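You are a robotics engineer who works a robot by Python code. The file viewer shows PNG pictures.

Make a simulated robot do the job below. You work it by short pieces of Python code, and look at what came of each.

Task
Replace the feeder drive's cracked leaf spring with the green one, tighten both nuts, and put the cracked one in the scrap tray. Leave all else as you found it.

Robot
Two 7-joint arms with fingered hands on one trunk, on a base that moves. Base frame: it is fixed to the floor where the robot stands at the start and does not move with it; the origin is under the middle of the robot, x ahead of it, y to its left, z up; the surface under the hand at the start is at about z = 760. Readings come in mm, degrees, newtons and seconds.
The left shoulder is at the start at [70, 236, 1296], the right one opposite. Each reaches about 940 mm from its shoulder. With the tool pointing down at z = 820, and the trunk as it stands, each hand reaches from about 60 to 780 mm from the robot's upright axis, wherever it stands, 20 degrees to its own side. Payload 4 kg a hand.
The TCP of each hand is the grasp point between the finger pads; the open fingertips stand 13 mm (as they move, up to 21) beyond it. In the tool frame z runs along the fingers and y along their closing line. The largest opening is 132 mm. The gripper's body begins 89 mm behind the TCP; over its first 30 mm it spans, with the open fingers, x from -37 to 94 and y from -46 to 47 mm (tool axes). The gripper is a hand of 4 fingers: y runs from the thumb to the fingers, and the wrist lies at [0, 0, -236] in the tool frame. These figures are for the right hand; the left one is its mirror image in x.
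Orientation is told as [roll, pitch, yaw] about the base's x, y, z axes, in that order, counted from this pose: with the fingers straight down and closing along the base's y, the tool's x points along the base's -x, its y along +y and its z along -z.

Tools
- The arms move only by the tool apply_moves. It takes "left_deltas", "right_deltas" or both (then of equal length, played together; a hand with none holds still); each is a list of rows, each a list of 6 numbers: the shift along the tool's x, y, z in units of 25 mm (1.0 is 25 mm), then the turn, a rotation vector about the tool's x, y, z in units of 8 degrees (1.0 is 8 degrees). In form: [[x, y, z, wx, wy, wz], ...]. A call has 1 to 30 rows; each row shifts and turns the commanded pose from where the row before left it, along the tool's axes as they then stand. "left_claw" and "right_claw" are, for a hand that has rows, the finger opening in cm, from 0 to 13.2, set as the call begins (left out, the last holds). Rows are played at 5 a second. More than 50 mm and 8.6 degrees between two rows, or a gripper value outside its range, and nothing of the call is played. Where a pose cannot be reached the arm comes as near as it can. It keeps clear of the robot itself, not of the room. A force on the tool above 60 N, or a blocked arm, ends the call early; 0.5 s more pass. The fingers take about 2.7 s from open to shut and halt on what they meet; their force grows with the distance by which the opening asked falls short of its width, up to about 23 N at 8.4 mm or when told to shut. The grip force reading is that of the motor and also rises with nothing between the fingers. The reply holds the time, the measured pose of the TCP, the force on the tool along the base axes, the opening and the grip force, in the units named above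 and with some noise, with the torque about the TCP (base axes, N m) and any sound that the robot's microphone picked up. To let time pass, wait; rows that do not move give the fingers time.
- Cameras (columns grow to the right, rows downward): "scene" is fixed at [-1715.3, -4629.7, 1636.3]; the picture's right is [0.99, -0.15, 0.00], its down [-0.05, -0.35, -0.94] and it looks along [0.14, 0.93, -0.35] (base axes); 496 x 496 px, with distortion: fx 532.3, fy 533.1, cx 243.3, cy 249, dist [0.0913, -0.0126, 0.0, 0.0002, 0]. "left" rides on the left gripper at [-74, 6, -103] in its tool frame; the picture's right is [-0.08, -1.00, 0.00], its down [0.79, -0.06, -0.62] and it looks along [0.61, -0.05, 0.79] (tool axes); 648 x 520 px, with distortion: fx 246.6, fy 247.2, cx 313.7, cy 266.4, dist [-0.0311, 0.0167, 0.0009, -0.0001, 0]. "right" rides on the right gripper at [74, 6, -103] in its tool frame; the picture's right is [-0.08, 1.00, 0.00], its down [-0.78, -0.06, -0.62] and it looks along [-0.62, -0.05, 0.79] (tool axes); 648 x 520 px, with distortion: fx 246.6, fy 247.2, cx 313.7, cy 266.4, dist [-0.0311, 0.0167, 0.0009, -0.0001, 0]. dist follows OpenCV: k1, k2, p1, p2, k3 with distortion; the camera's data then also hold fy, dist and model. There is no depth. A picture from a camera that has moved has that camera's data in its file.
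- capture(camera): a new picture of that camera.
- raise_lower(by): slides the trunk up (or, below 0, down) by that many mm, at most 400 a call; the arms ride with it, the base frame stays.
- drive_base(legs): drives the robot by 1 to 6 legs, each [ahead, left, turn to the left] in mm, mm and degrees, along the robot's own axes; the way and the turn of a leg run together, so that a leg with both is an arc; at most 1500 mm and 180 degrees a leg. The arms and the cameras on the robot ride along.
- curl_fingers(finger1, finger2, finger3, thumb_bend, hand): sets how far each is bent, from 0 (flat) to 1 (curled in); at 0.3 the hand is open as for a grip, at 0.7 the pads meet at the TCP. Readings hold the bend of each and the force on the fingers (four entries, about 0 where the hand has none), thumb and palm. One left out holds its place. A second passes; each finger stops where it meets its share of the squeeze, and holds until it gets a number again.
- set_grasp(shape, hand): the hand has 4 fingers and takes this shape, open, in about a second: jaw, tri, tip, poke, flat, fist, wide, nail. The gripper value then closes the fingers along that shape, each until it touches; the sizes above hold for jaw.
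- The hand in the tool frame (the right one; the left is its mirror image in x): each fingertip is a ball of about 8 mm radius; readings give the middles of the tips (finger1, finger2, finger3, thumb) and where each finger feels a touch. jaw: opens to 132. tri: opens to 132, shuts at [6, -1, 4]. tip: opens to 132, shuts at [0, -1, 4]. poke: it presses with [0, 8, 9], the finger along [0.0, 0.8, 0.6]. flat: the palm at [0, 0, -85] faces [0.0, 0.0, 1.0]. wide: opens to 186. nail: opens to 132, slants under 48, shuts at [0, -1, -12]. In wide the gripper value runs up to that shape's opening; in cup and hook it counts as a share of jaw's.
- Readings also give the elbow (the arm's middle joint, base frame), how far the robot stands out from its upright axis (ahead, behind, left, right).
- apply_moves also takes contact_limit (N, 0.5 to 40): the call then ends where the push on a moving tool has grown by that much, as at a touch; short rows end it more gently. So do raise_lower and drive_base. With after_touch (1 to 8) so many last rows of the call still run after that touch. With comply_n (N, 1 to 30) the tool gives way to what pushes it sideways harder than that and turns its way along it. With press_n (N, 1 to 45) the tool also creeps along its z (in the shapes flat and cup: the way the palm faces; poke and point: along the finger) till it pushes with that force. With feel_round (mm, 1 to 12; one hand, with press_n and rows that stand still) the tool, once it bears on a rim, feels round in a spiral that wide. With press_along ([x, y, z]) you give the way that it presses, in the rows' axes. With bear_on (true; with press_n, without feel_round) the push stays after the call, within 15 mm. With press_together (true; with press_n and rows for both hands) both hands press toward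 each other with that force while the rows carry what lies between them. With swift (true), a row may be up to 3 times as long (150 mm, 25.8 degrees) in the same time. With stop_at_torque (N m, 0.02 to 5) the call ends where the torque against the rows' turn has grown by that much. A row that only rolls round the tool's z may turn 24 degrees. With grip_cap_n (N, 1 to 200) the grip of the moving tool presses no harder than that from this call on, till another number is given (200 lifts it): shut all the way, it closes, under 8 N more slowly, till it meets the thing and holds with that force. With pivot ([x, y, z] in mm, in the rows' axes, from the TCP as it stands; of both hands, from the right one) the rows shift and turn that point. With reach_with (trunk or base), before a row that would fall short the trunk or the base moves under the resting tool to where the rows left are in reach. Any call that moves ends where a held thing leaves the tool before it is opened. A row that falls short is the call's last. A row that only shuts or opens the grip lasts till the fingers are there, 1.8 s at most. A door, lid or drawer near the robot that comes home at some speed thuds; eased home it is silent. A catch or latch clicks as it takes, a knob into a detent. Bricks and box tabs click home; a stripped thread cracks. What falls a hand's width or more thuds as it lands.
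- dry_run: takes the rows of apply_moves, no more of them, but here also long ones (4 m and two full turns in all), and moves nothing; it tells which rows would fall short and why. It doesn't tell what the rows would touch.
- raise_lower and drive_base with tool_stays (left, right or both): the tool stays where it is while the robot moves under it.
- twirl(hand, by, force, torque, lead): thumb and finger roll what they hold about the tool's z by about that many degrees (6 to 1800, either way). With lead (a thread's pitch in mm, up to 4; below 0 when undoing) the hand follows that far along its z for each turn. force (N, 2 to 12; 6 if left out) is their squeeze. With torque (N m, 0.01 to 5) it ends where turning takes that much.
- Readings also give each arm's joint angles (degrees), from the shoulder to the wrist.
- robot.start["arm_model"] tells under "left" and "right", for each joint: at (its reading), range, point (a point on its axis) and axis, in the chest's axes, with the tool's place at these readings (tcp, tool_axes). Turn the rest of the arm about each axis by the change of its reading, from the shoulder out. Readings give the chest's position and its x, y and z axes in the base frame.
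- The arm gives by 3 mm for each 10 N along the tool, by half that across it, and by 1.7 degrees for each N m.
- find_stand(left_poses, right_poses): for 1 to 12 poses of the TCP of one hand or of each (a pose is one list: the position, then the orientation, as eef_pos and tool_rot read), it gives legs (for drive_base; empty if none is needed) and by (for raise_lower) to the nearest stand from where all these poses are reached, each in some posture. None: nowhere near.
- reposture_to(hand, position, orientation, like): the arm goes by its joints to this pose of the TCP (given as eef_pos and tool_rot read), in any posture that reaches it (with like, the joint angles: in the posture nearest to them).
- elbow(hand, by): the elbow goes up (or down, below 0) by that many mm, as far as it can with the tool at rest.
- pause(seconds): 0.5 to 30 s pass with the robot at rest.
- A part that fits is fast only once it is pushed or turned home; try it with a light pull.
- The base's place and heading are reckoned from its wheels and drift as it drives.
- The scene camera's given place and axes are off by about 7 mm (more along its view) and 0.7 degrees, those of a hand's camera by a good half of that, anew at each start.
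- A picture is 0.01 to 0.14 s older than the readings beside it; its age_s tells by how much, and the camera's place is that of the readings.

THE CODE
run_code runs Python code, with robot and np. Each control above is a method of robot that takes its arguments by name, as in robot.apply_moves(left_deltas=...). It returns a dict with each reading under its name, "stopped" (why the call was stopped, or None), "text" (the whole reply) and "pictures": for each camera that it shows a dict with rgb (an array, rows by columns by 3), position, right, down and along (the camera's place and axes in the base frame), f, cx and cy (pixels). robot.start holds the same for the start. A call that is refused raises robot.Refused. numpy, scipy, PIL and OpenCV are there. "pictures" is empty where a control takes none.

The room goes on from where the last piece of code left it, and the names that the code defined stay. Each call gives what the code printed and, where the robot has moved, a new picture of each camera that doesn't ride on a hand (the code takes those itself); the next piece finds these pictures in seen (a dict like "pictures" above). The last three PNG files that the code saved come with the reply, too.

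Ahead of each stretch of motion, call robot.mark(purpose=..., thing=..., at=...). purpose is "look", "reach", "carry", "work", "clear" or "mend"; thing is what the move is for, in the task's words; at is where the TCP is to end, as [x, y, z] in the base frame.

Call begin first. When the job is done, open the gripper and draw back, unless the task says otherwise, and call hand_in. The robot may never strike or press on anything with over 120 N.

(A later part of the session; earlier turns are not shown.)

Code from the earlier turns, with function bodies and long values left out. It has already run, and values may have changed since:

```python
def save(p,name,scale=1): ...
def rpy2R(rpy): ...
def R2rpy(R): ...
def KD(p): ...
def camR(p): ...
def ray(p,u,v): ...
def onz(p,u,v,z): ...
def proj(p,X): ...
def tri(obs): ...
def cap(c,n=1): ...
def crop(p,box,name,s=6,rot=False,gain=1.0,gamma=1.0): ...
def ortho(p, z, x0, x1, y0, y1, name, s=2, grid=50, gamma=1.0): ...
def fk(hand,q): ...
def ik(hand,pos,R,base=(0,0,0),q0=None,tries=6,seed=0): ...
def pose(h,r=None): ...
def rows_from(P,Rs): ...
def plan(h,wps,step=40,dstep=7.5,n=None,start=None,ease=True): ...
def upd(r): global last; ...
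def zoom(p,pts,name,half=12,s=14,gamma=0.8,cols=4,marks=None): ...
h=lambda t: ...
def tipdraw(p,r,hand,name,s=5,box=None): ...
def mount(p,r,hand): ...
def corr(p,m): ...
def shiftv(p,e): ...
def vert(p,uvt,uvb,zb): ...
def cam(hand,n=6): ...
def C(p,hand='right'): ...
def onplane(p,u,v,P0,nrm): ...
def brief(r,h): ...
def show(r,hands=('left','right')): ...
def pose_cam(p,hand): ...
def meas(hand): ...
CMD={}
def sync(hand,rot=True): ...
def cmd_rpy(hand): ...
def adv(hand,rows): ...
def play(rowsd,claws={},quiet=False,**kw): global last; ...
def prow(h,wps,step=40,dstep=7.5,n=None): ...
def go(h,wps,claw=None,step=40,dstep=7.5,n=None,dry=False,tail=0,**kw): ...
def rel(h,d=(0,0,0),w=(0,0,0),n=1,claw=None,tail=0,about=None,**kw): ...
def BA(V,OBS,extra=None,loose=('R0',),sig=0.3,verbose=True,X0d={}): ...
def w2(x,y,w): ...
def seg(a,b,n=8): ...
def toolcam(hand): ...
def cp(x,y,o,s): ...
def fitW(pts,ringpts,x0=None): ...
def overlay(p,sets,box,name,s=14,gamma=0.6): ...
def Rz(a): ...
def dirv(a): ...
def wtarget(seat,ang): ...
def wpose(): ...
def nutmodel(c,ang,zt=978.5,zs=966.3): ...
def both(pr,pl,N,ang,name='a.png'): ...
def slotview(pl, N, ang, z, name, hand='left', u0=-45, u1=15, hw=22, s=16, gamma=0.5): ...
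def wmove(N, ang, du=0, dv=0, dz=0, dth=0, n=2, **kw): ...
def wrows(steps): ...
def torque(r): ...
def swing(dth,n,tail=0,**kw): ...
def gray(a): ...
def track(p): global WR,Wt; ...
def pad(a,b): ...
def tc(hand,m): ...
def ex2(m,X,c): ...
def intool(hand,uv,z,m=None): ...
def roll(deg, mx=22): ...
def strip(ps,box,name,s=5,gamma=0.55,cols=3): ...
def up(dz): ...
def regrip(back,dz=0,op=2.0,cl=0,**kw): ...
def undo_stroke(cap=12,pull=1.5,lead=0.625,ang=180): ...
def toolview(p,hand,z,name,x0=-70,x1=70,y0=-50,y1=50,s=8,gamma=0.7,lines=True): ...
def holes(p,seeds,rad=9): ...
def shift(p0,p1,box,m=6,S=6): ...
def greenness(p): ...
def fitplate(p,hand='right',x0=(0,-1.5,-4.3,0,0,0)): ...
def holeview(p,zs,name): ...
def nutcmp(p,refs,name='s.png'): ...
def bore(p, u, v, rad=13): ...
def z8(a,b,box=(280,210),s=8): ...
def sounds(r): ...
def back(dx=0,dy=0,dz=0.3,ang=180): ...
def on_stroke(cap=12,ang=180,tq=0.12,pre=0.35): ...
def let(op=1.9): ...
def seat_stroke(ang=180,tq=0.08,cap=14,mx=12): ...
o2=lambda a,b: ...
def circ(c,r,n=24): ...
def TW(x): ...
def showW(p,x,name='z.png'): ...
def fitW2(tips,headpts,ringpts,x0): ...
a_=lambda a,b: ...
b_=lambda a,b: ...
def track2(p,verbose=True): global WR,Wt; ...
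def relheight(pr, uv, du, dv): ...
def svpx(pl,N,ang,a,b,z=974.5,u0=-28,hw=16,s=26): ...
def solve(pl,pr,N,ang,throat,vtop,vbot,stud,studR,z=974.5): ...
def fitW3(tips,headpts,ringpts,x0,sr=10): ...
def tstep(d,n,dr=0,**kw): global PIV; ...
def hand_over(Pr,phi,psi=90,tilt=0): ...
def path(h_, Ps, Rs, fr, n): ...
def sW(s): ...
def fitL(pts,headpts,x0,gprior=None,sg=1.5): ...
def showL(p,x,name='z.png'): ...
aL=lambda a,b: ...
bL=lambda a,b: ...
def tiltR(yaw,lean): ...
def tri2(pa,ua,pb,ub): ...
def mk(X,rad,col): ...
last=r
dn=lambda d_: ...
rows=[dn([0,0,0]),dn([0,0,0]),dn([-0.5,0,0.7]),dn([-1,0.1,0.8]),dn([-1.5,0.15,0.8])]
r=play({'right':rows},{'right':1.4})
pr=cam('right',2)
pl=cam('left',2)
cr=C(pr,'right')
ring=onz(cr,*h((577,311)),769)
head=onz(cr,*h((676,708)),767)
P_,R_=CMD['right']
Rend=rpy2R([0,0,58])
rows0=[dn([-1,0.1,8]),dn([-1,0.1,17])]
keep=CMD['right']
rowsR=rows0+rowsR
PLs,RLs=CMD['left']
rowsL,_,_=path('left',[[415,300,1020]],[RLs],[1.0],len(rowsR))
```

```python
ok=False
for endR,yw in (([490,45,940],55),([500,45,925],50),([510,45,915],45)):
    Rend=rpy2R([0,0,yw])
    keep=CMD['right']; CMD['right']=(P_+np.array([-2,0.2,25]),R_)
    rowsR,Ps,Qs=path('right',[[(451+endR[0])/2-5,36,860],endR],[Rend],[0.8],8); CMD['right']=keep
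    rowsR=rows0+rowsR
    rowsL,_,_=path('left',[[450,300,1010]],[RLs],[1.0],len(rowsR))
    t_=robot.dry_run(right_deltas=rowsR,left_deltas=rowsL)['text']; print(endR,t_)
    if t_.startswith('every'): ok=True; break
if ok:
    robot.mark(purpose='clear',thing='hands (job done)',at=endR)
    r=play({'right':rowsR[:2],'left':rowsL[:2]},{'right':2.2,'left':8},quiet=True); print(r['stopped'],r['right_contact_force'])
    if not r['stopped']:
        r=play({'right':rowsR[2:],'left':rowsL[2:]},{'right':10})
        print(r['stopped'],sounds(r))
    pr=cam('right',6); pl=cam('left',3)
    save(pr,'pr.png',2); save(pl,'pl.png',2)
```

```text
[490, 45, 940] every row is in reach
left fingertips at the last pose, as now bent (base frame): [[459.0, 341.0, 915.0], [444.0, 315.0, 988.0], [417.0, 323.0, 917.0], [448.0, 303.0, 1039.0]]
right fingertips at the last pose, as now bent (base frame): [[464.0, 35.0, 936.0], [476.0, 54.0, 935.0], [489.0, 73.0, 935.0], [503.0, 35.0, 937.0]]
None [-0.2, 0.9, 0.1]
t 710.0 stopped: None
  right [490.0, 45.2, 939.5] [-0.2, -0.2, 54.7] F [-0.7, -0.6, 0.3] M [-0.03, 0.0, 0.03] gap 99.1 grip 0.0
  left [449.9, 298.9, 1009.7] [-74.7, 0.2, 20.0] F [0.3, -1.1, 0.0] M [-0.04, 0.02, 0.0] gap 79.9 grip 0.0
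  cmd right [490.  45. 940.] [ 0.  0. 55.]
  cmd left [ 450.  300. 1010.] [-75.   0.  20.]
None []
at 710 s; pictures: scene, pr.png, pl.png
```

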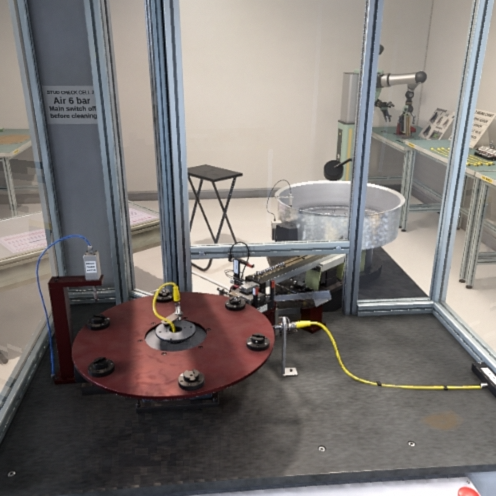

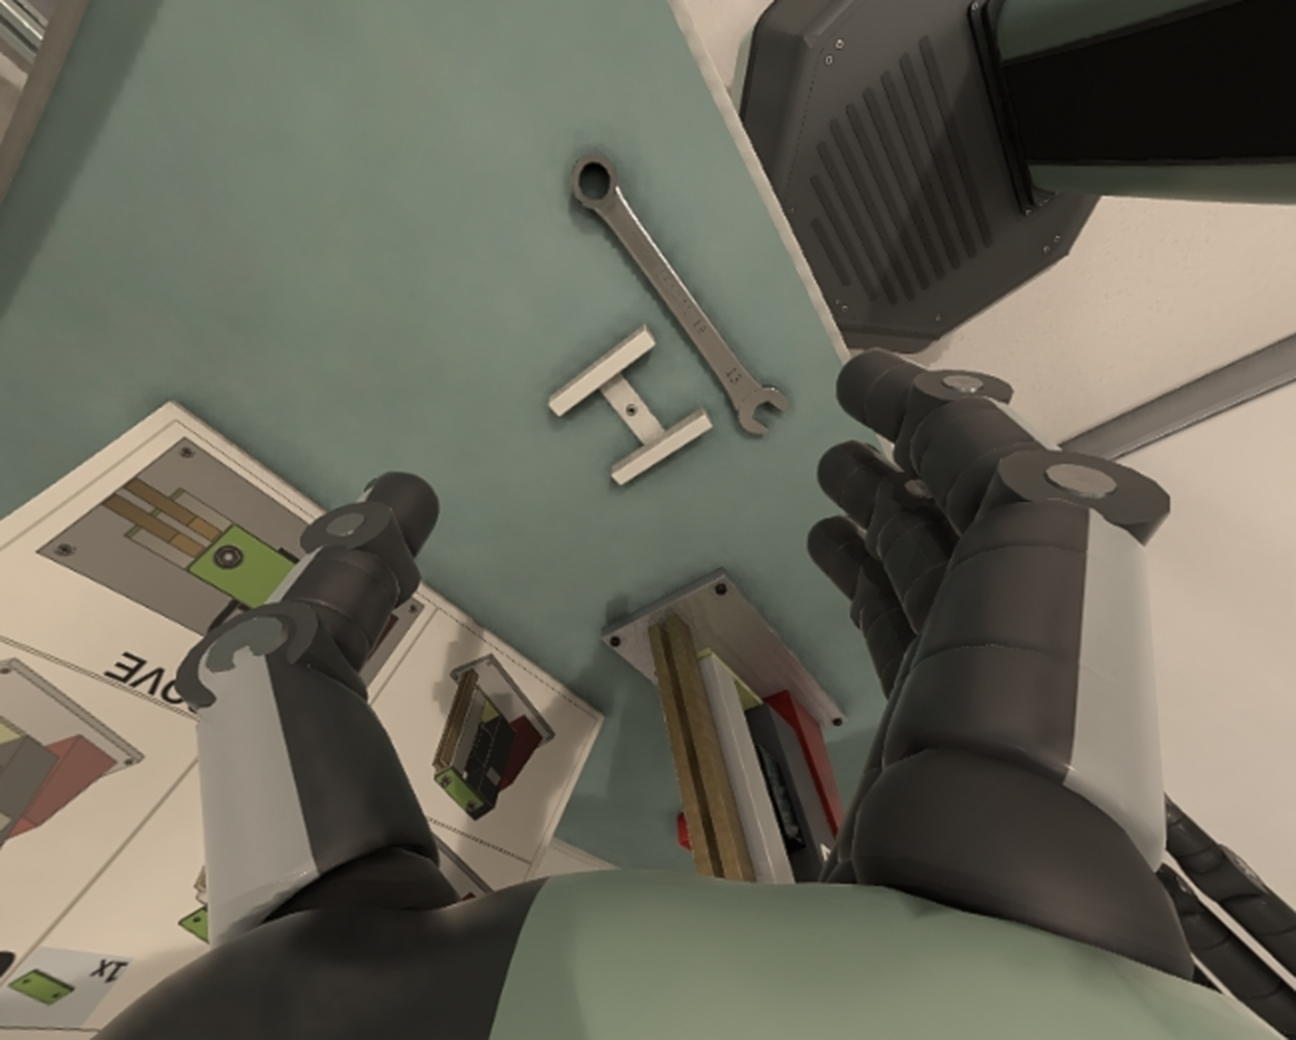

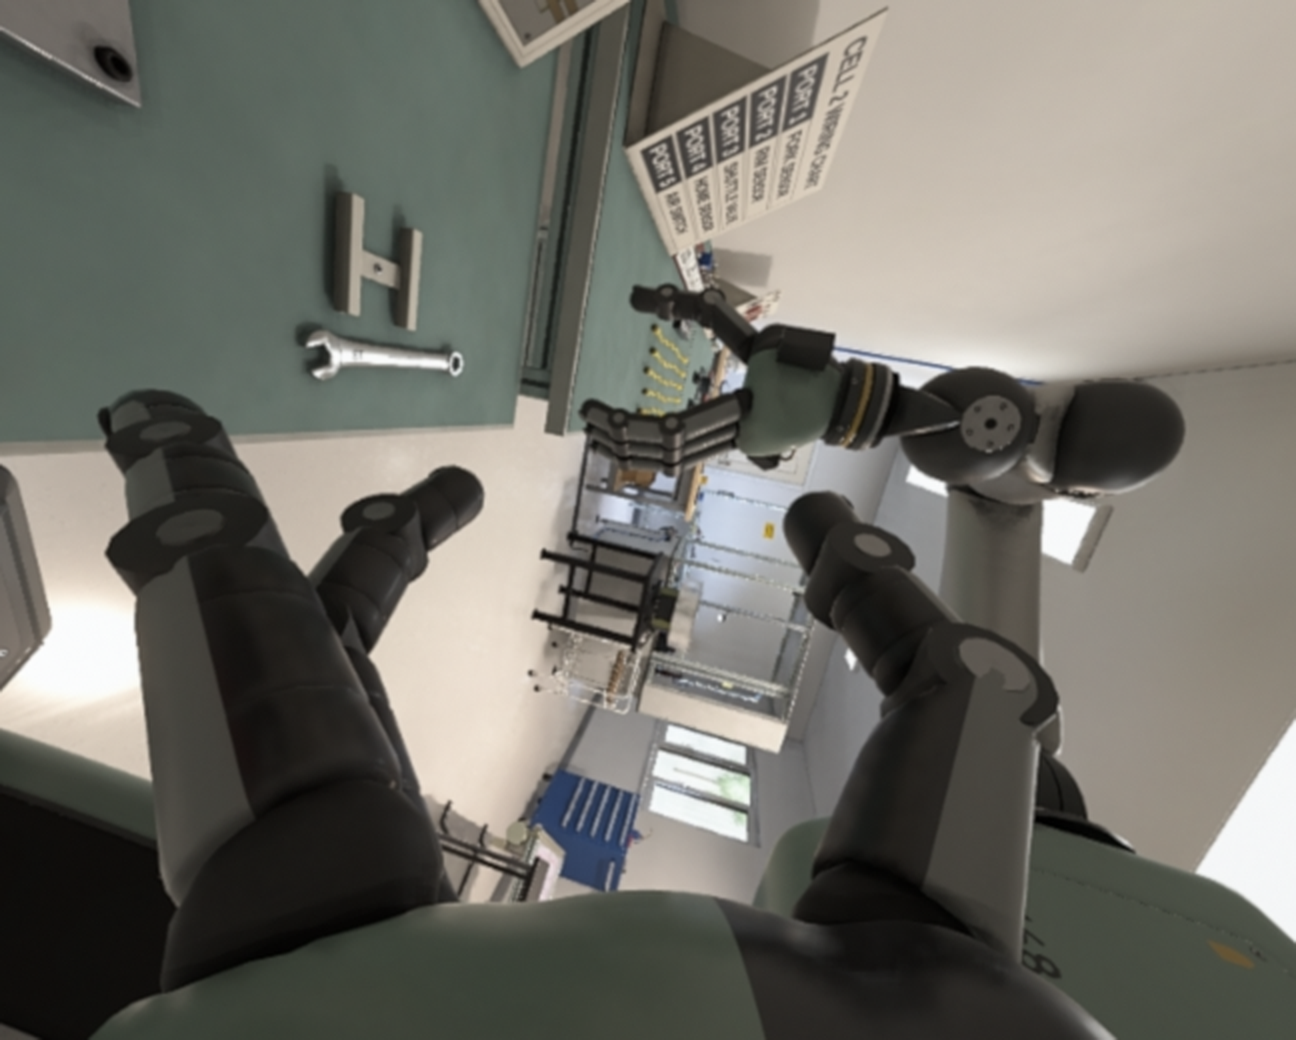

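```python
cr=C(pr,'right')
ring=onz(cr,*h((594,180)),769); head=onz(cr,*h((766,414)),767)
print('ring',np.round(ring,1),'head',np.round(head,1),round(np.degrees(np.arctan2(head[1]-ring[1],head[0]-ring[0])),1))
print('off',np.linalg.norm(ring[:2]-[442,-10.5]).round(1),np.linalg.norm(head[:2]-[458.4,138.3]).round(1))
print('rest',[np.round(onz(cr,*h(u),772),0) for u in ((650,333),(554,408),(706,417),(616,477))])
print(last['left_contact_force'],last['right_contact_force'])
```

```text
ring [462.6  -9.6 769. ] head [460.8 141.8 767. ] 90.7
off 20.7 4.2
rest [array([485.,  59., 772.]), array([554.,  57., 772.]), array([489., 118., 772.]), array([557., 115., 772.])]
[0.3, -1.1, 0.0] [-0.7, -0.6, 0.3]
at 710 s; pictures: none, as the robot has not moved
```

Request:
hand_in()

```text
Handed in.
```

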